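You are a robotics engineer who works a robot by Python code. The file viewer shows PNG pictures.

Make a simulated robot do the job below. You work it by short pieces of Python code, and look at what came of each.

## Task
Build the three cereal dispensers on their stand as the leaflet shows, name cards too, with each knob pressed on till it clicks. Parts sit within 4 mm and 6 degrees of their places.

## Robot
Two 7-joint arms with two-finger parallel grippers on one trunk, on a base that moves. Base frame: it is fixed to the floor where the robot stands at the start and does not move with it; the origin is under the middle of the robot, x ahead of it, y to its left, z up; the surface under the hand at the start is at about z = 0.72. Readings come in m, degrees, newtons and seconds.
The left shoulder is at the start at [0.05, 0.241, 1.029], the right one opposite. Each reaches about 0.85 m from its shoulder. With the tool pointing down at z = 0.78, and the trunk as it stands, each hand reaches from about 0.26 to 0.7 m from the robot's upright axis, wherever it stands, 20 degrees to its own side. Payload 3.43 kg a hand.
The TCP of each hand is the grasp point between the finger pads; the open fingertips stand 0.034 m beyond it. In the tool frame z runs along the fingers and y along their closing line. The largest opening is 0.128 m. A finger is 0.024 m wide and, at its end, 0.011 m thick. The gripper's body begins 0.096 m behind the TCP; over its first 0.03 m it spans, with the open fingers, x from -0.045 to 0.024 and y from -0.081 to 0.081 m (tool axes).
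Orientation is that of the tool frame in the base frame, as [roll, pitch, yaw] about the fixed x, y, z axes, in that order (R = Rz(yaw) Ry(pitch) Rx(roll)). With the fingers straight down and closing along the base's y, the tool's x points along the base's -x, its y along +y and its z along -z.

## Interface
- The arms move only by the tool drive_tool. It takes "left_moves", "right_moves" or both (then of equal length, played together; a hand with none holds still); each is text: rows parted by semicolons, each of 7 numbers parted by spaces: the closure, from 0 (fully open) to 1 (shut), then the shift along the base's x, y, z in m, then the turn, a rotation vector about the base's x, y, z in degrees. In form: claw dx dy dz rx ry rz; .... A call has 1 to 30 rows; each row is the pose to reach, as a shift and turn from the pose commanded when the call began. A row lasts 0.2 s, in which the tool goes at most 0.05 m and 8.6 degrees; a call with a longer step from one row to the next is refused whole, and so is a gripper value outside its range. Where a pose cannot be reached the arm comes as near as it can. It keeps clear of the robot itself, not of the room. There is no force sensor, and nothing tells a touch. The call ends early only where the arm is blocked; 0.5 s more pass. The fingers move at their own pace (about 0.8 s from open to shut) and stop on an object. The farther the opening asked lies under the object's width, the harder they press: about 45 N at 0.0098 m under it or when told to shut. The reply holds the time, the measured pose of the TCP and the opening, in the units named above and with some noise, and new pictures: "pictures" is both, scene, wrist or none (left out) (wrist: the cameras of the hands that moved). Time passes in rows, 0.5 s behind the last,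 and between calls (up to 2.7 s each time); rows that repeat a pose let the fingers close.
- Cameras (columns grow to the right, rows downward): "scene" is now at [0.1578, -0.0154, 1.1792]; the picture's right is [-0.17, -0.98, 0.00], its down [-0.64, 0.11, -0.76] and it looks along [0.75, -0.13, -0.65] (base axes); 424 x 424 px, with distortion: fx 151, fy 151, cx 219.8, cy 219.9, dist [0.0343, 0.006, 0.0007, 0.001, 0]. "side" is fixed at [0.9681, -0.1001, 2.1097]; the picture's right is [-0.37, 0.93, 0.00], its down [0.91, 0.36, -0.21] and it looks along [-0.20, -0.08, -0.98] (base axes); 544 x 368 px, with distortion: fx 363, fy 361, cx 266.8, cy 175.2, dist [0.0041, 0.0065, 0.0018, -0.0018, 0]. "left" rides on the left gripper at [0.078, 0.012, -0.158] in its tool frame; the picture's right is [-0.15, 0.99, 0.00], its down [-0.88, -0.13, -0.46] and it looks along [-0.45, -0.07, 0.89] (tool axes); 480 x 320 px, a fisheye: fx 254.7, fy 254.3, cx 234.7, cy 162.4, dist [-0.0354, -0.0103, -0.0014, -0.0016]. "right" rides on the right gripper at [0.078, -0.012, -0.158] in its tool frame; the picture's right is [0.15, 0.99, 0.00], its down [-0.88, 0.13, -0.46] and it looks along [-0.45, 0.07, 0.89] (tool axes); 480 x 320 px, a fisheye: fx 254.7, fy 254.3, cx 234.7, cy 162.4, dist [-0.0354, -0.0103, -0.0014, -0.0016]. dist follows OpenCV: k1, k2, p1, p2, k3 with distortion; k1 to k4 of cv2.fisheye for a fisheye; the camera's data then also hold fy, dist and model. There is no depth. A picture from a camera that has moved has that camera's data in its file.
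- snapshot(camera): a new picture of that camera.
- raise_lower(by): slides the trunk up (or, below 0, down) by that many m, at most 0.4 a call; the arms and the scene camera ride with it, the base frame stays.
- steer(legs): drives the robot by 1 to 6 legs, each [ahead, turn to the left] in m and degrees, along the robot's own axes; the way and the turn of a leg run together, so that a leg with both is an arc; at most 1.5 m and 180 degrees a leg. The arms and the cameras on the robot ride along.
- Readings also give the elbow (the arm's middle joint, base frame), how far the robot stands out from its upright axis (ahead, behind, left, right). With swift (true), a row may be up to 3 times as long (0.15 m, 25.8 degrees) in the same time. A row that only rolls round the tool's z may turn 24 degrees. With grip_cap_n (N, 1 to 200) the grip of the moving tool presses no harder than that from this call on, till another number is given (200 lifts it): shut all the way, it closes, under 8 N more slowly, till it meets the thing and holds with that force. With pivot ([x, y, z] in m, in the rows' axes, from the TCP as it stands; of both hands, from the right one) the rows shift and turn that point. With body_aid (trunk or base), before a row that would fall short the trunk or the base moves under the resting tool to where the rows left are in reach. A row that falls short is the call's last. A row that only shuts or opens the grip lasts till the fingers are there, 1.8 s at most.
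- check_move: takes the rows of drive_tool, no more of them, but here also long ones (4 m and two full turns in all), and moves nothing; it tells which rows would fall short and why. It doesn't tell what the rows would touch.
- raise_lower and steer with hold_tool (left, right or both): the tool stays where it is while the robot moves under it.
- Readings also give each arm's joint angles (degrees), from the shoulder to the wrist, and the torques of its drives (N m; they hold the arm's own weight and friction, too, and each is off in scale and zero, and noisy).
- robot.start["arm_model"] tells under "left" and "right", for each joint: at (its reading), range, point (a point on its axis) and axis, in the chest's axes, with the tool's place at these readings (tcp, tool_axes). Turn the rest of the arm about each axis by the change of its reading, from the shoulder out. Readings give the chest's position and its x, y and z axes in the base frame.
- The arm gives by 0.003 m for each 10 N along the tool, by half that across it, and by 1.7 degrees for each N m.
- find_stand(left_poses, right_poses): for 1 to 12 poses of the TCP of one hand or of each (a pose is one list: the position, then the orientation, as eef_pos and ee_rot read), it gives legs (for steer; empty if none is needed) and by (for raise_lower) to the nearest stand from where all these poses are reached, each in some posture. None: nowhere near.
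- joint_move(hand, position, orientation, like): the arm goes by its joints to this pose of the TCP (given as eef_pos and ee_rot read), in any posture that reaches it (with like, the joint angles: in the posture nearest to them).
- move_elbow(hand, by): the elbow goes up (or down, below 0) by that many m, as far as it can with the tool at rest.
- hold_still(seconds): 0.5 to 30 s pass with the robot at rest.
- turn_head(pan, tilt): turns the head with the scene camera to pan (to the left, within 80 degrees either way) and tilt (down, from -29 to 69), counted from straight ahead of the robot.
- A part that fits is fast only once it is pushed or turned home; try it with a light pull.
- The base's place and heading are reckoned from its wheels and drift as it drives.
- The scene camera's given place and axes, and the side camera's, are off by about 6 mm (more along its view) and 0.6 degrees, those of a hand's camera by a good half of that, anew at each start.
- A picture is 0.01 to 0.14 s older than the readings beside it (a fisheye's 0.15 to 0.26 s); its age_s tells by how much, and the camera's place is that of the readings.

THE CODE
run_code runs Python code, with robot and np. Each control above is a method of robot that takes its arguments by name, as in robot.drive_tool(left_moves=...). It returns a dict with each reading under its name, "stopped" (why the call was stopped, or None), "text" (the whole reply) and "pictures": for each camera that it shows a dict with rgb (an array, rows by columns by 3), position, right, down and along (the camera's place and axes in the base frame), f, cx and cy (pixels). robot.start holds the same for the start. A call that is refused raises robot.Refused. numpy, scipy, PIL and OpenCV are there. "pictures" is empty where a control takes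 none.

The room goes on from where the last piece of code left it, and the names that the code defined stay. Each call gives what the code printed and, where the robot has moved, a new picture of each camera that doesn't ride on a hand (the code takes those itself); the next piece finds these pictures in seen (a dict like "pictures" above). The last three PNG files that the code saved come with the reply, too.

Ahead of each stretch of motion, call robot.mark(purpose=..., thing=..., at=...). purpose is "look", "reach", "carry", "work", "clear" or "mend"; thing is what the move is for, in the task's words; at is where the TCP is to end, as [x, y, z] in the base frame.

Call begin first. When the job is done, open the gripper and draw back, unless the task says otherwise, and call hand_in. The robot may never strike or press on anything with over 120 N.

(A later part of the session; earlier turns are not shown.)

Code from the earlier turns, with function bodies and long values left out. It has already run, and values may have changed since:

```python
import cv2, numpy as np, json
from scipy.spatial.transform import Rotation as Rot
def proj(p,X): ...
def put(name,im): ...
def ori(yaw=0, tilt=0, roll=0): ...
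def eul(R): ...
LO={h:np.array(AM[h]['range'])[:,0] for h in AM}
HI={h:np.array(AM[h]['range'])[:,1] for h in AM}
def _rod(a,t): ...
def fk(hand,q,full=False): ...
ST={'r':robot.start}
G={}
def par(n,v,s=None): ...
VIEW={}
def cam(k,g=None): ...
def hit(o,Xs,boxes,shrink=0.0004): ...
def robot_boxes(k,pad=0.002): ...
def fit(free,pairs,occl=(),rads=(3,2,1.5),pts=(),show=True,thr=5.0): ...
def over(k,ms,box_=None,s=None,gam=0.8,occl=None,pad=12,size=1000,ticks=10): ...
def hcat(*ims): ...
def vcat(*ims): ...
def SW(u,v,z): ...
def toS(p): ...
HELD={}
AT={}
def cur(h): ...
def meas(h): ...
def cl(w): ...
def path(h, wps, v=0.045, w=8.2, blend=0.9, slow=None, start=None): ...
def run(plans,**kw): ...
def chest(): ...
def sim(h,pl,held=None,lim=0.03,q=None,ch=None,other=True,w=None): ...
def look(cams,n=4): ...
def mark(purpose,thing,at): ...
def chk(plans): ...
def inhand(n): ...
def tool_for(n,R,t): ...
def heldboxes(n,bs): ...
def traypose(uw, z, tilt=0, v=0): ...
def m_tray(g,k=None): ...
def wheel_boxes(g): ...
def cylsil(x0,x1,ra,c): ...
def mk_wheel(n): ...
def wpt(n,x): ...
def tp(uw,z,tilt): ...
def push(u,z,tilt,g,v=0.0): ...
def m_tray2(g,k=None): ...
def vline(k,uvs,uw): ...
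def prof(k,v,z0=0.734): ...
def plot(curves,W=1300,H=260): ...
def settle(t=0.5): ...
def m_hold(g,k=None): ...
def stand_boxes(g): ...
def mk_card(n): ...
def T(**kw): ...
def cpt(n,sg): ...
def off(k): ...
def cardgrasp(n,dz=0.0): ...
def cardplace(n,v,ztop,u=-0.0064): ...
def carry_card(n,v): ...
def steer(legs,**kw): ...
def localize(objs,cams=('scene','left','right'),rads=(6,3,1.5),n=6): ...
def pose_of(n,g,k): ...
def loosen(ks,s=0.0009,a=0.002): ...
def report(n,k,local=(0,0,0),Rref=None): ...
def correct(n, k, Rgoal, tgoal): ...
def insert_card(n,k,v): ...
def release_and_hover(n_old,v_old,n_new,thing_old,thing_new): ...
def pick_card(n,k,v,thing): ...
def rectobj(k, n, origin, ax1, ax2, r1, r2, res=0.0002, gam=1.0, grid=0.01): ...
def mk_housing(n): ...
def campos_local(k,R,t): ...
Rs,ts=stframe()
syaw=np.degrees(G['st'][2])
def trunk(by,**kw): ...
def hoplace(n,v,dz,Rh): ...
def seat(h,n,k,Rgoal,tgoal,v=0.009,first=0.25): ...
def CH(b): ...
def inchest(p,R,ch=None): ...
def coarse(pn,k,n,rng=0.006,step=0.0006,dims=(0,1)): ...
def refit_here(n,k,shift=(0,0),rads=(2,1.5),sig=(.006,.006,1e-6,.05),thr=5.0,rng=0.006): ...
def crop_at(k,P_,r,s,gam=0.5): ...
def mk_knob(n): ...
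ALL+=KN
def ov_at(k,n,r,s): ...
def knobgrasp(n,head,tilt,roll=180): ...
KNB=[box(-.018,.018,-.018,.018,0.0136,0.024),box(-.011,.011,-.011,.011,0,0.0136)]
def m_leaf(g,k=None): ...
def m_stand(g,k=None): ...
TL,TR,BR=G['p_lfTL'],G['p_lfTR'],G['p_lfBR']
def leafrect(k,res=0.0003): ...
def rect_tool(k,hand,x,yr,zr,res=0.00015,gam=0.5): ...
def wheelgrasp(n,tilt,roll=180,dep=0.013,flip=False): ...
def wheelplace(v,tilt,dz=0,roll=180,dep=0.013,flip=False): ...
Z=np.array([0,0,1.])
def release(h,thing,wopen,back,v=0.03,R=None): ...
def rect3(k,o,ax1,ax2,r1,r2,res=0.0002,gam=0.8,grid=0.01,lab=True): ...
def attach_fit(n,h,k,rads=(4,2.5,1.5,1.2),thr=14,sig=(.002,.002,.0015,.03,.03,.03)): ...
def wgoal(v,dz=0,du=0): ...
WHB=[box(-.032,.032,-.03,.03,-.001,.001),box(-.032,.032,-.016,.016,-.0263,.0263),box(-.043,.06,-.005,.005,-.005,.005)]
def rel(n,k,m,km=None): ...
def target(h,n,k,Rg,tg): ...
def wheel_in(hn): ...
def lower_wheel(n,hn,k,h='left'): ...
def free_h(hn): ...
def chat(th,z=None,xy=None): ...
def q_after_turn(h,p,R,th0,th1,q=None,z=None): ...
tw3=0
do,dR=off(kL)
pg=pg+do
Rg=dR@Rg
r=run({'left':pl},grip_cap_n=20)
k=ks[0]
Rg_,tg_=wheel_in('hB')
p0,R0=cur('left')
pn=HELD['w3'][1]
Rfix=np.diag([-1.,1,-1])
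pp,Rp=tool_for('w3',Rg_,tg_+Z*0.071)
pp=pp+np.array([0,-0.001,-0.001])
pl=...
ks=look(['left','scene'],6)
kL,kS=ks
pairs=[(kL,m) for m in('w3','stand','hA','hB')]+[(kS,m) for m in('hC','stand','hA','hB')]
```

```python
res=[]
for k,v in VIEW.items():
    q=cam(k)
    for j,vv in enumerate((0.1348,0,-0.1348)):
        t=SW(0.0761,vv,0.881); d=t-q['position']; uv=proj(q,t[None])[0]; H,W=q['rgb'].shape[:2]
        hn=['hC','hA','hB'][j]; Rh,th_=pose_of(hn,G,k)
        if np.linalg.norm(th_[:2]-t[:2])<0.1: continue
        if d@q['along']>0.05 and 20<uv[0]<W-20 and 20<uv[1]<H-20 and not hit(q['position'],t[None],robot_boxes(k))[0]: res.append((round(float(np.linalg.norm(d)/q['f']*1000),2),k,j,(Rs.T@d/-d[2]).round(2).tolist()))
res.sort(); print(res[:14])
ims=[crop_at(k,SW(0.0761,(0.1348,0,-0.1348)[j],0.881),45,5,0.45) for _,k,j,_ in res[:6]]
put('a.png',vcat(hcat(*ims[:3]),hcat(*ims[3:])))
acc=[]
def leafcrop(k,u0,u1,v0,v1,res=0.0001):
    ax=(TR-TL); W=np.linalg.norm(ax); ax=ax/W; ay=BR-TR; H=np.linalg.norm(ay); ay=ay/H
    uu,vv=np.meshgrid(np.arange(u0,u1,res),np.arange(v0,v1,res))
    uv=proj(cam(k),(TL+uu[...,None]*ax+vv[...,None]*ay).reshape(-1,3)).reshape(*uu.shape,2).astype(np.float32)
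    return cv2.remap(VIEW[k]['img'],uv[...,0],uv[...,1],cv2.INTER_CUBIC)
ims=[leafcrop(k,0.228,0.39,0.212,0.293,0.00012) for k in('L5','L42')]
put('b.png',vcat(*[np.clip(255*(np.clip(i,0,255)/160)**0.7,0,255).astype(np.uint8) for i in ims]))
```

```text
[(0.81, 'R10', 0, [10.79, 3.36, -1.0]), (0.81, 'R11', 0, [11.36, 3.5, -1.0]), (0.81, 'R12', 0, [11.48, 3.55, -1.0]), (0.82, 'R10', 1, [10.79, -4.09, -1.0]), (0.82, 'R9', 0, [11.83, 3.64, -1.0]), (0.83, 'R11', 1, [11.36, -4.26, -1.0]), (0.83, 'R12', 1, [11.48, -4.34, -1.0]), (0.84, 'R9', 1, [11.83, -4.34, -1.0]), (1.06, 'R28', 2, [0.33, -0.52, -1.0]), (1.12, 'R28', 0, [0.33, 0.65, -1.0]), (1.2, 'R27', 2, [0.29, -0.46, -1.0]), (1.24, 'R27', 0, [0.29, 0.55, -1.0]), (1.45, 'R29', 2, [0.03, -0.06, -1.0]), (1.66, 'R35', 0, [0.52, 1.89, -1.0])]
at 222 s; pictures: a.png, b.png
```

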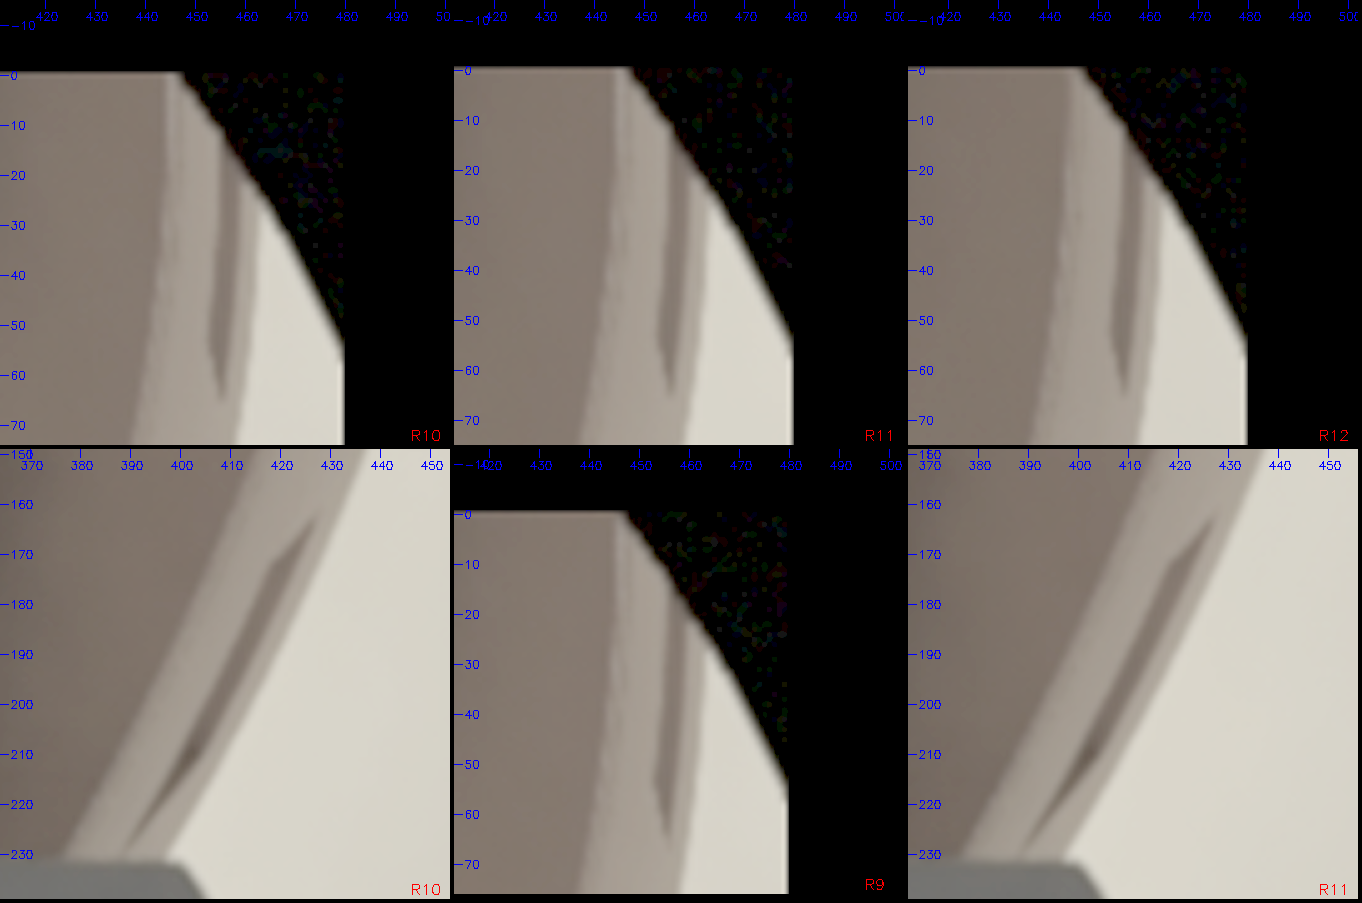

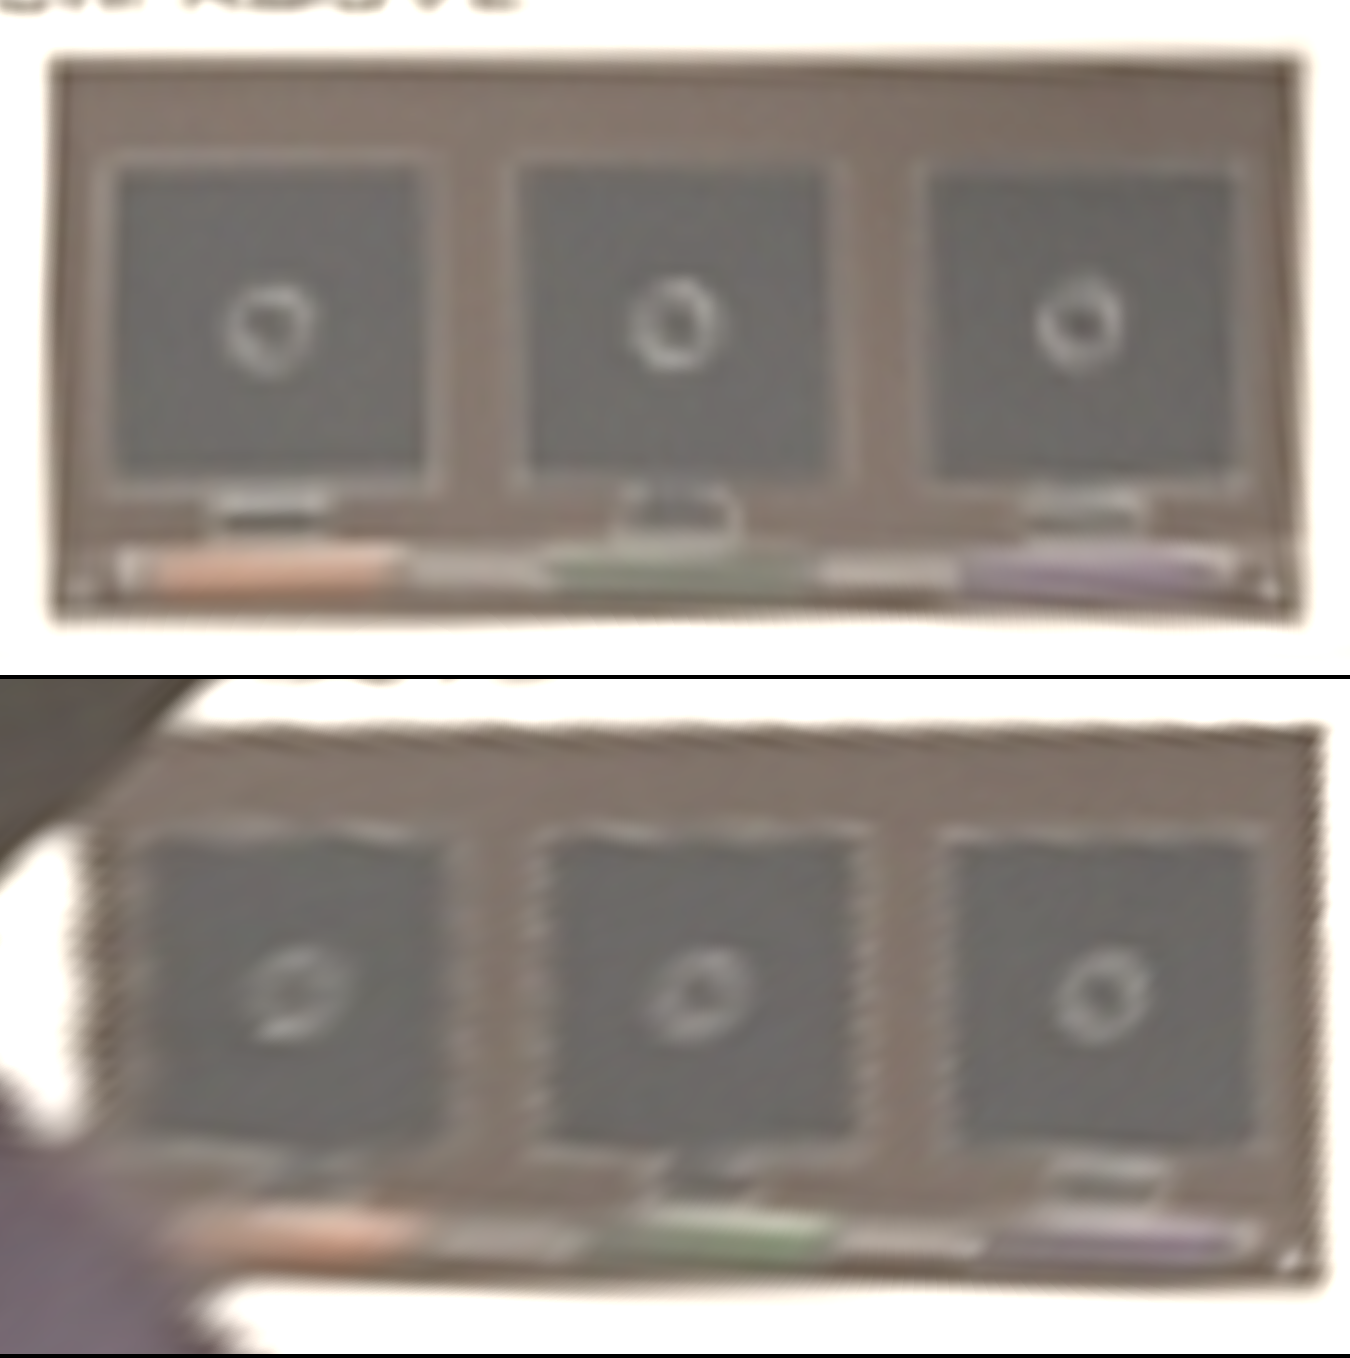

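```python
ims=[]
for k,vv,sg in(('R28',-0.1348,-1),('R28',0.1348,1),('R35',0.1348,1)):
    ims.append(rect3(k,SW(0.0761,vv+sg*0.0254,0.8811),Rs[:,0],Z,(-.045,.045),(-.06,.02),0.00018,gam=0.45))
put('a.png',hcat(*ims))
put('b.png',hcat(crop_at('R28',SW(0.0761,-0.1348,0.881),45,7,0.45),crop_at('R28',SW(0.0761,0.1348,0.881),45,7,0.45)))
```

```text
at 222 s; pictures: a.png, b.png
```

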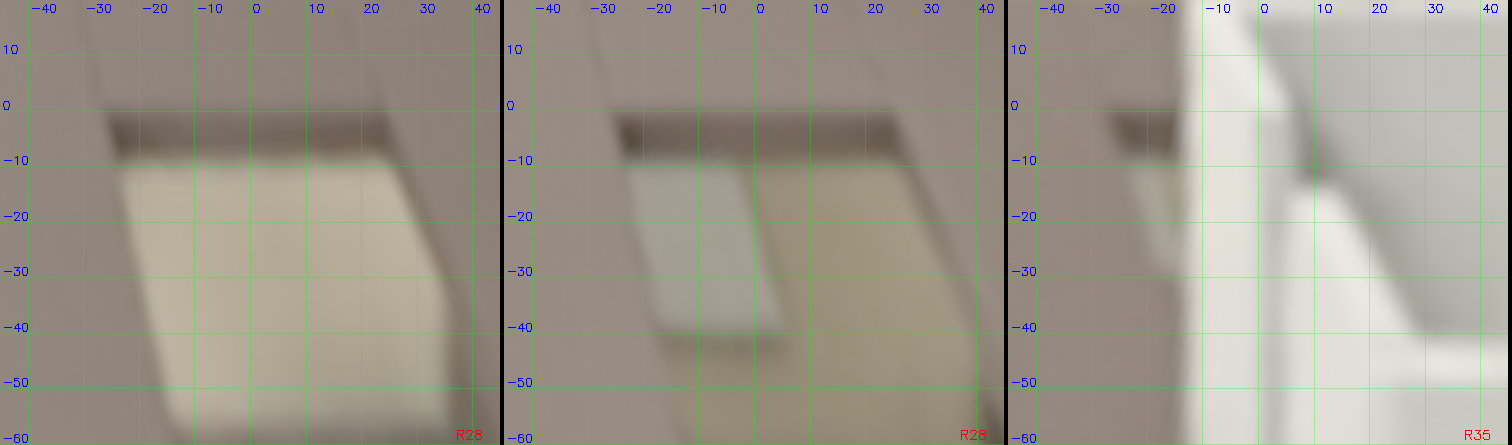

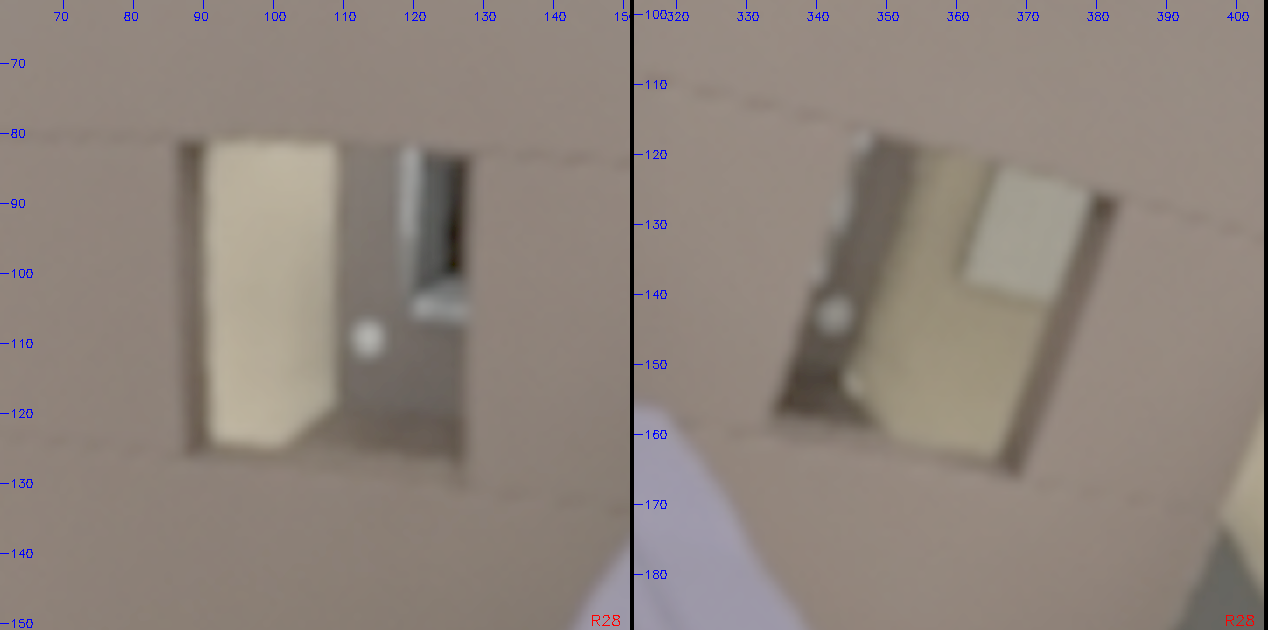

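```python
Rg_,tg_=wheel_in('hB'); HELDsave=dict(HELD)
def knobgoal(h,n,wn,gap,tool_R,k=None):
    # knob axis along the axle; stem end 'gap' in front of the axle tip; keeps the roll of tool_R
    Rw,tw=pose_of(wn,G,k); a=Rw[:,0].copy(); a[2]=0; a/=np.linalg.norm(a)
    Rk,tk=inhand(n); Rn=tool_R@Rk; ax=np.cross(Rn[:,2],a); dR=Rot.from_rotvec(ax/max(np.linalg.norm(ax),1e-9)*np.arcsin(min(1,np.linalg.norm(ax)))).as_matrix()
    return dR@Rn,tw+a*(0.0595+gap)
Rk_,tk_=knobgoal('right','kB','w3',0.012,ori(syaw,62.5,0))
pk,Rk=tool_for('kB',Rk_,tk_); print(pk,eul(Rk),toS(pk))
p0,R0=cur('right'); print(p0,eul(R0))
ax=Rs[:,0]
pl=path('right',[(np.array([0.45,-0.47,1.0]),ori(-15,60,-2)),(pk-ax*0.045,Rk),(pk,Rk,None,0.02)]); pl.append(pl[-1])
print(KNB)
sim('right',pl,held=heldboxes('kB',KNB),w=0.038,lim=0.04); chk({'right':pl})
```

```text
[ 0.5703 -0.3683  0.9286] [180.0, 62.5, 177.65] [-0.0359 -0.1363  0.9286]
[ 0.299  -0.7038  1.1142] [169.4, 51.2, 118.87]
[(array([0.    , 0.    , 0.0188]), array([0.018 , 0.018 , 0.0052])), (array([0.    , 0.    , 0.0068]), array([0.011 , 0.011 , 0.0068]))]
right n 16 ikerr 0.0100@11 margin 0 j5@9 qend [75, 17, -94, 116, -164, 58, -108] el [0.16, -0.59, 1.06] | held-cP 20@14, held-stand 20@14, finger-cP 23@14, finger-stand 24@14, held-hB 34@14, finger-hB 38@14
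   max step [9, 6, 7, 5, 7, 3, 10] min [71, 17, -100, 116, -164, 58, -112] max [116, 71, -90, 141, -114, 73, -95]
check: right hand would fall short: row 11, 12, 13, 14, 15, 16 (row 11: joint 5 at its end (1 is at the shoulder); short by 0.034 m and 3.0 degrees; another posture of the arm reaches the last pose; with body_aid the robot looks for a place from which the rows are in reach)
at 222 s; pictures: scene, side
```

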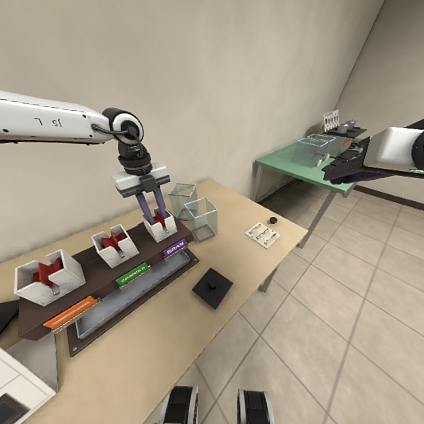

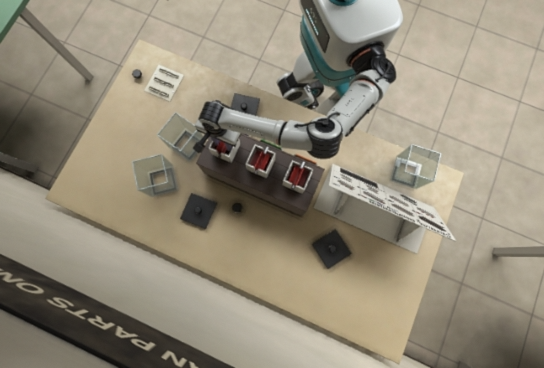

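```python
am=robot.start['arm_model']
for h in('left','right'):
    print(h)
    m=am[h]
    if isinstance(m,dict):
        for k_,v_ in m.items(): print('  ',k_,v_)
    else: print(m)
print(fk('right',np.zeros(7),True))
print(LO['right'],HI['right'])
```

```text
left
   at [118.1, 20.37, -77.63, 79.16, -66.0, 115.16, -112.77]
   range [[-66.0, 170.0], [-23.0, 147.0], [-147.0, 147.0], [2.0, 144.0], [-164.0, 164.0], [-115.0, 115.0], [-172.0, 172.0]]
   point [[0.05, 0.1768, 0.0], [0.05, 0.2412, 0.0], [0.1269, 0.2735, 0.0411], [0.3103, 0.3307, 0.1439], [0.3595, 0.2609, 0.1921], [0.4311, 0.0908, 0.279], [0.4311, 0.0908, 0.224]]
   axis [[0.0, -1.0, 0.0], [-0.4711, 0.0, 0.8821], [-0.8269, -0.348, -0.4416], [0.5259, -0.2008, -0.8265], [-0.3509, 0.834, -0.4259], [0.9217, 0.3879, 0.0002], [-0.0005, 0.0007, 1.0]]
   slides [False, False, False, False, False, False, False]
   tcp [0.4312, 0.0907, 0.043]
   tool_axes [[-1.0, -0.0009, -0.0005], [-0.0009, 1.0, -0.0007], [0.0005, -0.0007, -1.0]]
right
   at [134.89, 45.86, -92.66, 95.31, -53.9, 115.16, -122.98]
   range [[-66.0, 170.0], [-23.0, 147.0], [-147.0, 147.0], [2.0, 144.0], [-164.0, 164.0], [-115.0, 115.0], [-172.0, 172.0]]
   point [[0.05, -0.1767, 0.0], [0.05, -0.2411, 0.0], [0.0959, -0.3079, 0.0457], [0.2138, -0.4497, 0.1618], [0.2719, -0.3898, 0.2133], [0.3724, -0.2349, 0.3001], [0.3724, -0.2349, 0.2451]]
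   axis [[0.0, -1.0, 0.0], [0.7058, 0.0, -0.7085], [0.4934, -0.7176, 0.4915], [-0.6814, 0.0324, 0.7312], [0.4926, 0.7592, 0.4254], [-0.8389, 0.5443, 0.0], [0.0001, 0.0002, -1.0]]
   slides [False, False, False, False, False, False, False]
   tcp [0.3724, -0.2349, 0.0641]
   tool_axes [[-1.0, 0.0, -0.0001], [0.0, 1.0, 0.0002], [0.0001, 0.0002, -1.0]]
(array([ 0.0501, -0.2412, -0.8461]), array([[-1.    ,  0.0001,  0.0002],
       [ 0.0001,  1.    , -0.0001],
       [-0.0002, -0.0001, -1.    ]]), array([[ 0.05  , -0.1767,  0.    ],
       [ 0.05  , -0.2411,  0.    ],
       [ 0.05  , -0.2411, -0.093 ],
       [ 0.07  , -0.2411, -0.31  ],
       [ 0.05  , -0.2411, -0.406 ],
       [ 0.05  , -0.2411, -0.6101],
       [ 0.0501, -0.2411, -0.6651]]), array([[ 0.    , -1.    ,  0.    ],
       [-1.    ,  0.    , -0.    ],
       [-0.    ,  0.    , -1.    ],
       [ 0.0001, -1.    ,  0.    ],
       [ 0.0001, -0.    , -1.    ],
       [-0.    , -1.    ,  0.    ],
       [ 0.0002, -0.0001, -1.    ]]))
[ -66.  -23. -147.    2. -164. -115. -172.] [170. 147. 147. 144. 164. 115. 172.]
at 222 s; pictures: none, as the robot has not moved
```

```python
import warnings; warnings.filterwarnings('ignore')
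AX={h:np.round(fk(h,np.zeros(7),True)[3]) for h in('left','right')}; print(AX)
SH={'left':np.array([0.05,0.2412,0]),'right':np.array([0.05,-0.2411,0])}
RT0=np.diag([-1.,1,-1]); e_=np.array([0.02,0,-0.31]); f_=np.array([-0.02,0,-0.3001])
_q4=np.radians(np.linspace(8,150,600)); _d=np.array([np.linalg.norm(e_+_rod(np.array([0,-1.,0]),a)@f_) for a in _q4])
def aik(h,p,R,ch,psis=np.arange(-180,180,6.)):
    cp,cR=ch; p=cR.T@(p-cp); R=cR.T@R; W=p-R[:,2]*0.236-SH[h]; d=np.linalg.norm(W)
    if d>_d[0] or d<_d[-1]: return np.zeros((0,7)),np.zeros((0,3)),np.zeros(0)
    q4=np.interp(-d,-_d,_q4); R4=_rod(np.array([0,-1.,0]),q4); w=e_+R4@f_; n=W/d
    a=w/d; b=e_-a*(e_@a); b/=np.linalg.norm(b); A=np.stack([a,b,np.cross(a,b)],1)
    dn=np.array([0,0,-1.]); b0=dn-n*(dn@n); b0/=np.linalg.norm(b0); sg=1 if h=='left' else -1
    Rs_=Rot.from_rotvec(np.radians(psis)[:,None]*n*sg).as_matrix()@np.stack([n,b0,np.cross(n,b0)],1)@A.T
    ax=AX[h]; e1=Rot.from_matrix(Rs_).as_euler('YXZ',degrees=True)
    Rw=np.transpose(Rs_@R4,(0,2,1))@R@RT0.T; e2=Rot.from_matrix(Rw).as_euler('ZYZ',degrees=True)
    wr=lambda x:(x+180)%360-180; Q=[];EL=[];PS=[]
    el=(SH[h]+Rs_@e_)@cR.T+cp
    for s in(0,1):
        x=e1 if s==0 else np.stack([e1[:,0]+180,180-e1[:,1],e1[:,2]+180],1)
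        for t in(0,1):
            y=e2 if t==0 else np.stack([e2[:,0]+180,-e2[:,1],e2[:,2]+180],1)
            q=wr(np.stack([x[:,0]*ax[0][1],x[:,1]*ax[1][0],x[:,2]*ax[2][2],np.full(len(x),np.degrees(q4)),y[:,0]*ax[4][2],y[:,1]*ax[5][1],y[:,2]*ax[6][2]],1))
            ok=((q>=LO[h])&(q<=HI[h])).all(1); Q.append(q[ok]); EL.append(el[ok]); PS.append(psis[ok])
    return np.concatenate(Q),np.concatenate(EL),np.concatenate(PS)
def marg(h,Q): return np.minimum(Q-LO[h],HI[h]-Q).min(-1)
Q,EL,PS=aik('right',*meas('right'),chest(),np.arange(-180,180,2.)); i=np.abs(Q-ST['r']['right_joint angles']).sum(1).argmin(); print(Q[i].round(),PS[i],ST['r']['right_joint angles'])
Q,EL,PS=aik('left',*meas('left'),chest(),np.arange(-180,180,2.)); i=np.abs(Q-ST['r']['left_joint angles']).sum(1).argmin(); print(Q[i].round(),PS[i],ST['r']['left_joint angles'])
cp,cR=chest()
def rollu(R,phi): return Rot.from_rotvec(Rs[:,0]*np.radians(phi)).as_matrix()@R
def knobtool(v,phi,gap=0.0,inh=None):
    Rk,tk=inh or inhand('kB'); R=rollu(ori(syaw,62.5,0) if inh is None or abs(Rk[2,0])>0.1 else ori(syaw,90,0),phi)
    return SW(0.0761-0.0595-gap,v,0.9187)-R@tk,R
for th in(-47.4,):
  for zc in(1.14,):
    for phi in range(-180,180,30):
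        p,R=knobtool(-0.1348,phi); Q,EL,PS=aik('right',p,R,chat(th,zc),np.arange(-180,180,15.))
        print('th',th,'phi',phi,'wrist',(p-R[:,2]*.236).round(2))
        for q,el,ps in zip(Q,EL,PS):
            if marg('right',q)>12 and 0<ps<130: print('     psi',ps,q.round().astype(int).tolist(),el.round(2))
```

```text
, -105, -48, -28] [ 0.1  -0.41  0.85]
     psi 45.0 [31, 6, -86, 83, -93, -58, -30] [ 0.12 -0.45  0.88]
     psi 60.0 [41, 5, -98, 83, -82, -68, -29] [ 0.15 -0.48  0.9 ]
     psi 75.0 [51, 3, -110, 83, -72, -78, -27] [ 0.18 -0.49  0.94]
     psi 90.0 [59, -2, -122, 83, -61, -87, -23] [ 0.22 -0.5   0.97]
     psi 105.0 [67, -8, -133, 83, -50, -96, -17] [ 0.25 -0.49  1.01]
     psi 15.0 [12, 0, -62, 83, 60, 39, 158] [ 0.08 -0.37  0.84]
     psi 30.0 [21, 4, -74, 83, 75, 48, 152] [ 0.1  -0.41  0.85]
     psi 45.0 [31, 6, -86, 83, 87, 58, 150] [ 0.12 -0.45  0.88]
     psi 60.0 [41, 5, -98, 83, 98, 68, 151] [ 0.15 -0.48  0.9 ]
     psi 75.0 [51, 3, -110, 83, 108, 78, 153] [ 0.18 -0.49  0.94]
     psi 90.0 [59, -2, -122, 83, 119, 87, 157] [ 0.22 -0.5   0.97]
th -47.4 phi -120 wrist [ 0.38 -0.26  0.86]
     psi 15.0 [14, -2, -68, 90, -90, -48, -24] [ 0.1  -0.36  0.84]
     psi 30.0 [24, 1, -79, 90, -80, -58, -23] [ 0.12 -0.41  0.86]
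     psi 45.0 [34, 2, -90, 90, -71, -69, -20] [ 0.15 -0.45  0.88]
     psi 60.0 [44, 1, -101, 90, -62, -79, -16] [ 0.18 -0.47  0.92]
     psi 75.0 [54, -2, -112, 90, -52, -88, -10] [ 0.21 -0.49  0.95]
     psi 90.0 [64, -7, -122, 90, -41, -96, -2] [ 0.24 -0.49  1.  ]
     psi 15.0 [14, -2, -68, 90, 90, 48, 156] [ 0.1  -0.36  0.84]
     psi 30.0 [24, 1, -79, 90, 100, 58, 157] [ 0.12 -0.41  0.86]
     psi 45.0 [34, 2, -90, 90, 109, 69, 160] [ 0.15 -0.45  0.88]
th -47.4 phi -90 wrist [ 0.38 -0.24  0.92]
     psi 15.0 [15, -5, -69, 98, -64, -57, -21] [ 0.11 -0.36  0.85]
     psi 30.0 [26, -1, -79, 98, -58, -67, -15] [ 0.14 -0.41  0.86]
     psi 45.0 [37, 0, -88, 98, -50, -76, -8] [ 0.16 -0.45  0.89]
     psi 60.0 [48, -1, -98, 98, -42, -85, 0] [ 0.19 -0.48  0.93]
     psi 75.0 [59, -3, -108, 98, -33, -92, 9] [ 0.23 -0.49  0.98]
     psi 90.0 [70, -8, -117, 98, -22, -97, 19] [ 0.26 -0.49  1.03]
     psi 15.0 [15, -5, -69, 98, 116, 57, 159] [ 0.11 -0.36  0.85]
th -47.4 phi -60 wrist [ 0.38 -0.26  0.98]
     psi 15.0 [18, -6, -65, 106, -41, -65, -14] [ 0.13 -0.36  0.85]
     psi 30.0 [29, -2, -74, 106, -36, -73, -4] [ 0.15 -0.42  0.87]
     psi 45.0 [41, 0, -83, 106, -30, -79, 7] [ 0.17 -0.46  0.91]
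     psi 60.0 [52, 1, -92, 106, -23, -85, 18] [ 0.2  -0.49  0.95]
     psi 75.0 [64, 0, -101, 106, -15, -89, 29] [ 0.22 -0.51  1.  ]
     psi 90.0 [76, -4, -110, 106, -6, -91, 41] [ 0.25 -0.52  1.06]
     psi 105.0 [86, -9, -118, 106, 3, -91, 54] [ 0.27 -0.5   1.11]
th -47.4 phi -30 wrist [ 0.38 -0.3   1.02]
     psi 15.0 [21, -6, -57, 112, -18, -70, -3] [ 0.14 -0.38  0.86]
     psi 30.0 [32, 0, -65, 112, -14, -73, 10] [ 0.15 -0.44  0.88]
     psi 45.0 [43, 4, -74, 112, -9, -76, 23] [ 0.16 -0.49  0.92]
     psi 60.0 [55, 6, -84, 112, -4, -77, 36] [ 0.18 -0.52  0.96]
     psi 75.0 [67, 7, -94, 112, 1, -77, 49] [ 0.2  -0.55  1.02]
     psi 90.0 [80, 5, -104, 112, 7, -76, 62] [ 0.22 -0.55  1.08]
     psi 105.0 [91, 1, -113, 112, 12, -74, 75] [ 0.24 -0.54  1.14]
     psi 120.0 [102, -5, -122, 112, 16, -71, 87] [ 0.26 -0.52  1.19]
th -47.4 phi 0 wrist [ 0.37 -0.36  1.04]
     psi 15.0 [23, -3, -48, 113, 7, -69, 11] [ 0.13 -0.4   0.86]
     psi 30.0 [33, 4, -56, 113, 9, -67, 24] [ 0.13 -0.46  0.88]
     psi 45.0 [43, 10, -66, 113, 12, -64, 38] [ 0.14 -0.51  0.92]
     psi 60.0 [55, 14, -77, 113, 13, -62, 52] [ 0.15 -0.55  0.97]
     psi 75.0 [68, 16, -89, 113, 14, -59, 66] [ 0.16 -0.58  1.03]
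     psi 90.0 [81, 15, -101, 113, 14, -56, 81] [ 0.18 -0.59  1.09]
     psi 105.0 [93, 11, -112, 113, 13, -53, 96] [ 0.2  -0.58  1.15]
     psi 120.0 [104, 5, -122, 113, 11, -50, 112] [ 0.22 -0.56  1.2 ]
th -47.4 phi 30 wrist [ 0.37 -0.42  1.02]
     psi 15.0 [23, 0, -39, 110, 31, -61, 22] [ 0.12 -0.41  0.86]
     psi 30.0 [31, 9, -49, 110, 32, -55, 35] [ 0.11 -0.47  0.88]
     psi 45.0 [41, 16, -60, 110, 32, -48, 48] [ 0.11 -0.52  0.92]
     psi 60.0 [53, 21, -72, 110, 30, -42, 63] [ 0.11 -0.56  0.97]
     psi 75.0 [66, 23, -86, 110, 24, -36, 81] [ 0.12 -0.59  1.02]
     psi 90.0 [79, 23, -100, 110, 14, -32, 102] [ 0.14 -0.6   1.08]
     psi 105.0 [91, 19, -114, 110, 2, -30, 127] [ 0.16 -0.6   1.14]
     psi 120.0 [102, 13, -125, 110, -11, -31, 151] [ 0.18 -0.58  1.19]
     psi 15.0 [23, 0, -39, 110, -149, 61, -158] [ 0.12 -0.41  0.86]
     psi 30.0 [31, 9, -49, 110, -148, 55, -145] [ 0.11 -0.47  0.88]
     psi 45.0 [41, 16, -60, 110, -148, 48, -132] [ 0.11 -0.52  0.92]
     psi 60.0 [53, 21, -72, 110, -150, 42, -117] [ 0.11 -0.56  0.97]
th -47.4 phi 60 wrist [ 0.37 -0.46  0.98]
     psi 15.0 [20, 3, -34, 104, 55, -51, 28] [ 0.1  -0.42  0.85]
     psi 30.0 [28, 12, -45, 104, 58, -41, 37] [ 0.09 -0.47  0.88]
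     psi 45.0 [37, 20, -57, 104, 58, -31, 48] [ 0.08 -0.52  0.91]
     psi 60.0 [48, 25, -70, 104, 53, -21, 64] [ 0.09 -0.56  0.95]
     psi 75.0 [61, 27, -86, 104, 32, -12, 95] [ 0.1  -0.59  1.  ]
     psi 90.0 [74, 26, -101, 104, -20, -11, 156] [ 0.12 -0.61  1.06]
     psi 120.0 [96, 17, -129, 104, -57, -28, -145] [ 0.17 -0.6   1.16]
     psi 15.0 [20, 3, -34, 104, -125, 51, -152] [ 0.1  -0.42  0.85]
     psi 30.0 [28, 12, -45, 104, -122, 41, -143] [ 0.09 -0.47  0.88]
     psi 45.0 [37, 20, -57, 104, -122, 31, -132] [ 0.08 -0.52  0.91]
     psi 60.0 [48, 25, -70, 104, -127, 21, -116] [ 0.09 -0.56  0.95]
     psi 75.0 [61, 27, -86, 104, -148, 12, -85] [ 0.1  -0.59  1.  ]
     psi 105.0 [86, 23, -116, 104, 131, 18, 16] [ 0.14 -0.61  1.11]
     psi 120.0 [96, 17, -129, 104, 123, 28, 35] [ 0.17 -0.6   1.16]
th -47.4 phi 90 wrist [ 0.37 -0.48  0.92]
     psi 15.0 [17, 4, -33, 95, 83, -41, 27] [ 0.08 -0.41  0.85]
     psi 30.0 [24, 13, -44, 95, 92, -30, 28] [ 0.07 -0.46  0.87]
     psi 45.0 [33, 20, -57, 95, 106, -19, 23] [ 0.07 -0.51  0.9 ]
     psi 60.0 [44, 25, -72, 95, 141, -9, -3] [ 0.08 -0.55  0.93]
     psi 75.0 [55, 27, -87, 95, -135, -10, -77] [ 0.09 -0.58  0.98]
     psi 90.0 [68, 26, -103, 95, -104, -20, -99] [ 0.11 -0.6   1.03]
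     psi 105.0 [79, 22, -118, 95, -91, -31, -102] [ 0.14 -0.6   1.07]
     psi 120.0 [88, 16, -131, 95, -82, -42, -101] [ 0.17 -0.59  1.12]
     psi 15.0 [17, 4, -33, 95, -97, 41, -153] [ 0.08 -0.41  0.85]
     psi 30.0 [24, 13, -44, 95, -88, 30, -152] [ 0.07 -0.46  0.87]
     psi 45.0 [33, 20, -57, 95, -74, 19, -157] [ 0.07 -0.51  0.9 ]
     psi 75.0 [55, 27, -87, 95, 45, 10, 103] [ 0.09 -0.58  0.98]
     psi 90.0 [68, 26, -103, 95, 76, 20, 81] [ 0.11 -0.6   1.03]
     psi 105.0 [79, 22, -118, 95, 89, 31, 78] [ 0.14 -0.6   1.07]
     psi 120.0 [88, 16, -131, 95, 98, 42, 79] [ 0.17 -0.59  1.12]
th -47.4 phi 120 wrist [ 0.37 -0.46  0.86]
     psi 15.0 [15, 4, -36, 87, 116, -34, 19] [ 0.08 -0.4   0.84]
     psi 30.0 [22, 12, -48, 87, 139, -25, 6] [ 0.07 -0.45  0.86]
     psi 60.0 [40, 21, -76, 87, -151, -23, -47] [ 0.08 -0.53  0.92]
     psi 75.0 [51, 22, -91, 87, -124, -30, -65] [ 0.1  -0.56  0.95]
     psi 90.0 [62, 21, -106, 87, -107, -39, -73] [ 0.13 -0.58  1.  ]
     psi 105.0 [72, 17, -120, 87, -94, -50, -75] [ 0.16 -0.58  1.04]
     psi 120.0 [80, 11, -133, 87, -84, -60, -75] [ 0.19 -0.57  1.07]
     psi 60.0 [40, 21, -76, 87, 29, 23, 133] [ 0.08 -0.53  0.92]
     psi 75.0 [51, 22, -91, 87, 56, 30, 115] [ 0.1  -0.56  0.95]
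     psi 90.0 [62, 21, -106, 87, 73, 39, 107] [ 0.13 -0.58  1.  ]
     psi 105.0 [72, 17, -120, 87, 86, 50, 105] [ 0.16 -0.58  1.04]
     psi 120.0 [80, 11, -133, 87, 96, 60, 105] [ 0.19 -0.57  1.07]
th -47.4 phi 150 wrist [ 0.37 -0.42  0.81]
     psi 45.0 [29, 14, -69, 82, -147, -32, -34] [ 0.08 -0.48  0.88]
     psi 60.0 [39, 16, -83, 82, -125, -39, -47] [ 0.1  -0.51  0.9 ]
     psi 75.0 [49, 16, -97, 82, -109, -48, -53] [ 0.12 -0.54  0.94]
     psi 90.0 [58, 14, -111, 82, -96, -58, -56] [ 0.15 -0.55  0.97]
     psi 105.0 [67, 9, -125, 82, -85, -68, -56] [ 0.18 -0.55  1.01]
     psi 45.0 [29, 14, -69, 82, 33, 32, 146] [ 0.08 -0.48  0.88]
     psi 60.0 [39, 16, -83, 82, 55, 39, 133] [ 0.1  -0.51  0.9 ]
     psi 75.0 [49, 16, -97, 82, 71, 48, 127] [ 0.12 -0.54  0.94]
     psi 90.0 [58, 14, -111, 82, 84, 58, 124] [ 0.15 -0.55  0.97]
     psi 105.0 [67, 9, -125, 82, 95, 68, 124] [ 0.18 -0.55  1.01]
at 222 s; pictures: none, as the robot has not moved
```

```python
def best(h,p,R,ch,qref,n=2,psr=(0,135),mmin=12):
    Q,EL,PS=aik(h,p,R,ch,np.arange(psr[0],psr[1],7.5)); out=[]
    if not len(Q): return out
    m=marg(h,Q); wr=np.abs(Q[:,4:]-np.array(qref)[4:]); cost=np.abs(Q-qref)[:,:3].max(1)*0.5+wr.max(1)+4*np.maximum(0,25-m)+3*np.maximum(0,30-np.abs(Q[:,5]))
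    for i in np.argsort(cost)[:n]:
        if m[i]>=mmin: out.append((int(cost[i]),PS[i],Q[i].round().astype(int).tolist(),EL[i].round(2).tolist()))
    return out
qR=np.array(ST['r']['right_joint angles'])
for v in(-0.1348,0):
  for th in(-47.4,-28,-10):
    for phi in(-30,0,20,45,60):
        p,R=knobtool(v,phi); b=best('right',p,R,chat(th,1.14),qR,1)
        if b: print('R v',v,'th',th,'phi',phi,b)
inhV=(np.diag([1.,-1,-1]),np.array([0,0,0.039]))
qL=np.array([80,39,-101,50,-85,71,34.])
for v in(0.1348,0):
  for th in(-10,5,20):
    for phi in range(-180,180,45):
        p,R=knobtool(v,phi,inh=inhV); b=best('left',p,R,chat(th,1.14),qL,1)
        if b: print('L v',v,'th',th,'phi',phi,b)
```

```text
R v -0.1348 th -47.4 phi 0 [(181, np.float64(37.5), [38, 7, -61, 113, 11, -66, 31], [0.14, -0.48, 0.9])]
R v -0.1348 th -47.4 phi 45 [(71, np.float64(37.5), [34, 15, -52, 107, -136, 43, -137], [0.1, -0.5, 0.9])]
R v -0.1348 th -47.4 phi 60 [(76, np.float64(30.0), [28, 12, -45, 104, -122, 41, -143], [0.09, -0.47, 0.88])]
R v -0.1348 th -28 phi 0 [(235, np.float64(37.5), [27, 23, -49, 130, 3, -74, 37], [0.17, -0.52, 0.89])]
R v -0.1348 th -28 phi 45 [(104, np.float64(30.0), [13, 24, -28, 125, -144, 50, -135], [0.11, -0.5, 0.86])]
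R v -0.1348 th -28 phi 60 [(93, np.float64(22.5), [7, 18, -20, 121, -130, 47, -141], [0.1, -0.47, 0.85])]
R v 0 th -47.4 phi 20 [(222, np.float64(45.0), [44, -1, -77, 111, 6, -64, 65], [0.19, -0.47, 0.92])]
R v 0 th -47.4 phi 60 [(134, np.float64(0.0), [9, -9, -46, 108, -150, 49, -143], [0.11, -0.33, 0.84])]
R v 0 th -28 phi 20 [(226, np.float64(7.5), [11, -2, -49, 125, -9, -72, 37], [0.17, -0.37, 0.84])]
R v 0 th -28 phi 45 [(234, np.float64(0.0), [3, -2, -38, 125, 9, -58, 41], [0.13, -0.35, 0.83])]
R v 0 th -10 phi -30 [(135, np.float64(127.5), [109, -7, -127, 125, -138, 103, -65], [0.47, -0.37, 1.23])]
L v 0.1348 th -10 phi -180 [(214, np.float64(15.0), [1, 20, -61, 126, -74, -75, -109], [0.29, 0.19, 0.84])]
L v 0.1348 th -10 phi -135 [(238, np.float64(37.5), [21, 27, -80, 126, -65, -94, -147], [0.38, 0.21, 0.88])]
L v 0.1348 th -10 phi -90 [(220, np.float64(0.0), [-10, 13, -51, 126, -79, -62, 158], [0.22, 0.17, 0.84])]
L v 0.1348 th -10 phi -45 [(206, np.float64(0.0), [-10, 13, -51, 126, -79, -62, 113], [0.22, 0.17, 0.84])]
L v 0.1348 th -10 phi 0 [(206, np.float64(0.0), [-10, 13, -51, 126, -79, -62, 68], [0.22, 0.17, 0.84])]
L v 0.1348 th -10 phi 45 [(206, np.float64(0.0), [-10, 13, -51, 126, -79, -62, 23], [0.22, 0.17, 0.84])]
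L v 0.1348 th -10 phi 90 [(206, np.float64(0.0), [-10, 13, -51, 126, -79, -62, -22], [0.22, 0.17, 0.84])]
L v 0.1348 th -10 phi 135 [(206, np.float64(0.0), [-10, 13, -51, 126, -79, -62, -67], [0.22, 0.17, 0.84])]
L v 0.1348 th 5 phi -180 [(176, np.float64(22.5), [13, 15, -72, 118, -66, -71, -109], [0.26, 0.19, 0.84])]
L v 0.1348 th 5 phi -135 [(201, np.float64(45.0), [33, 18, -89, 118, -56, -88, -144], [0.35, 0.21, 0.89])]
L v 0.1348 th 5 phi -90 [(190, np.float64(0.0), [-4, 6, -56, 118, -73, -53, 153], [0.18, 0.14, 0.83])]
L v 0.1348 th 5 phi -45 [(165, np.float64(0.0), [-4, 6, -56, 118, -73, -53, 108], [0.18, 0.14, 0.83])]
L v 0.1348 th 5 phi 0 [(165, np.float64(0.0), [-4, 6, -56, 118, -73, -53, 63], [0.18, 0.14, 0.83])]
L v 0.1348 th 5 phi 45 [(165, np.float64(0.0), [-4, 6, -56, 118, -73, -53, 18], [0.18, 0.14, 0.83])]
L v 0.1348 th 5 phi 90 [(165, np.float64(0.0), [-4, 6, -56, 118, -73, -53, -27], [0.18, 0.14, 0.83])]
L v 0.1348 th 5 phi 135 [(165, np.float64(0.0), [-4, 6, -56, 118, -73, -53, -72], [0.18, 0.14, 0.83])]
L v 0.1348 th 20 phi -180 [(168, np.float64(37.5), [29, 8, -87, 110, -55, -72, -103], [0.26, 0.19, 0.87])]
L v 0.1348 th 20 phi -135 [(184, np.float64(67.5), [53, 5, -107, 110, -41, -91, -131], [0.36, 0.21, 0.95])]
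L v 0.1348 th 20 phi -90 [(165, np.float64(0.0), [0, 0, -62, 110, -67, -44, 149], [0.15, 0.1, 0.83])]
L v 0.1348 th 20 phi -45 [(158, np.float64(7.5), [6, 2, -67, 110, -65, -50, 108], [0.17, 0.13, 0.83])]
L v 0.1348 th 20 phi 0 [(158, np.float64(7.5), [6, 2, -67, 110, -65, -50, 63], [0.17, 0.13, 0.83])]
L v 0.1348 th 20 phi 45 [(158, np.float64(7.5), [6, 2, -67, 110, -65, -50, 18], [0.17, 0.13, 0.83])]
L v 0.1348 th 20 phi 90 [(158, np.float64(7.5), [6, 2, -67, 110, -65, -50, -27], [0.17, 0.13, 0.83])]
L v 0.1348 th 20 phi 135 [(158, np.float64(7.5), [6, 2, -67, 110, -65, -50, -72], [0.17, 0.13, 0.83])]
L v 0 th -10 phi -180 [(198, np.float64(22.5), [19, 0, -77, 104, -70, -90, -107], [0.36, 0.07, 0.85])]
L v 0 th -10 phi -135 [(231, np.float64(22.5), [19, 0, -77, 104, 110, 90, 28], [0.36, 0.07, 0.85])]
L v 0 th -10 phi -90 [(229, np.float64(0.0), [3, -6, -63, 104, -83, -72, 159], [0.27, 0.05, 0.83])]
L v 0 th -10 phi -45 [(198, np.float64(22.5), [19, 0, -77, 104, -70, -90, 118], [0.36, 0.07, 0.85])]
L v 0 th -10 phi 0 [(198, np.float64(22.5), [19, 0, -77, 104, -70, -90, 73], [0.36, 0.07, 0.85])]
L v 0 th -10 phi 45 [(198, np.float64(22.5), [19, 0, -77, 104, -70, -90, 28], [0.36, 0.07, 0.85])]
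L v 0 th -10 phi 90 [(198, np.float64(22.5), [19, 0, -77, 104, -70, -90, -17], [0.36, 0.07, 0.85])]
L v 0 th -10 phi 135 [(198, np.float64(22.5), [19, 0, -77, 104, -70, -90, -62], [0.36, 0.07, 0.85])]
L v 0 th 5 phi -180 [(221, np.float64(22.5), [21, -8, -82, 96, -67, -81, -106], [0.31, 0.07, 0.86])]
L v 0 th 5 phi -135 [(238, np.float64(52.5), [43, -9, -100, 96, -47, -100, -139], [0.4, 0.07, 0.91])]
L v 0 th 5 phi -45 [(221, np.float64(22.5), [21, -8, -82, 96, -67, -81, 119], [0.31, 0.07, 0.86])]
L v 0 th 5 phi 0 [(221, np.float64(22.5), [21, -8, -82, 96, -67, -81, 74], [0.31, 0.07, 0.86])]
L v 0 th 5 phi 45 [(221, np.float64(22.5), [21, -8, -82, 96, -67, -81, 29], [0.31, 0.07, 0.86])]
L v 0 th 5 phi 90 [(221, np.float64(22.5), [21, -8, -82, 96, -67, -81, -16], [0.31, 0.07, 0.86])]
L v 0 th 5 phi 135 [(221, np.float64(22.5), [21, -8, -82, 96, -67, -81, -61], [0.31, 0.07, 0.86])]
at 222 s; pictures: none, as the robot has not moved
```

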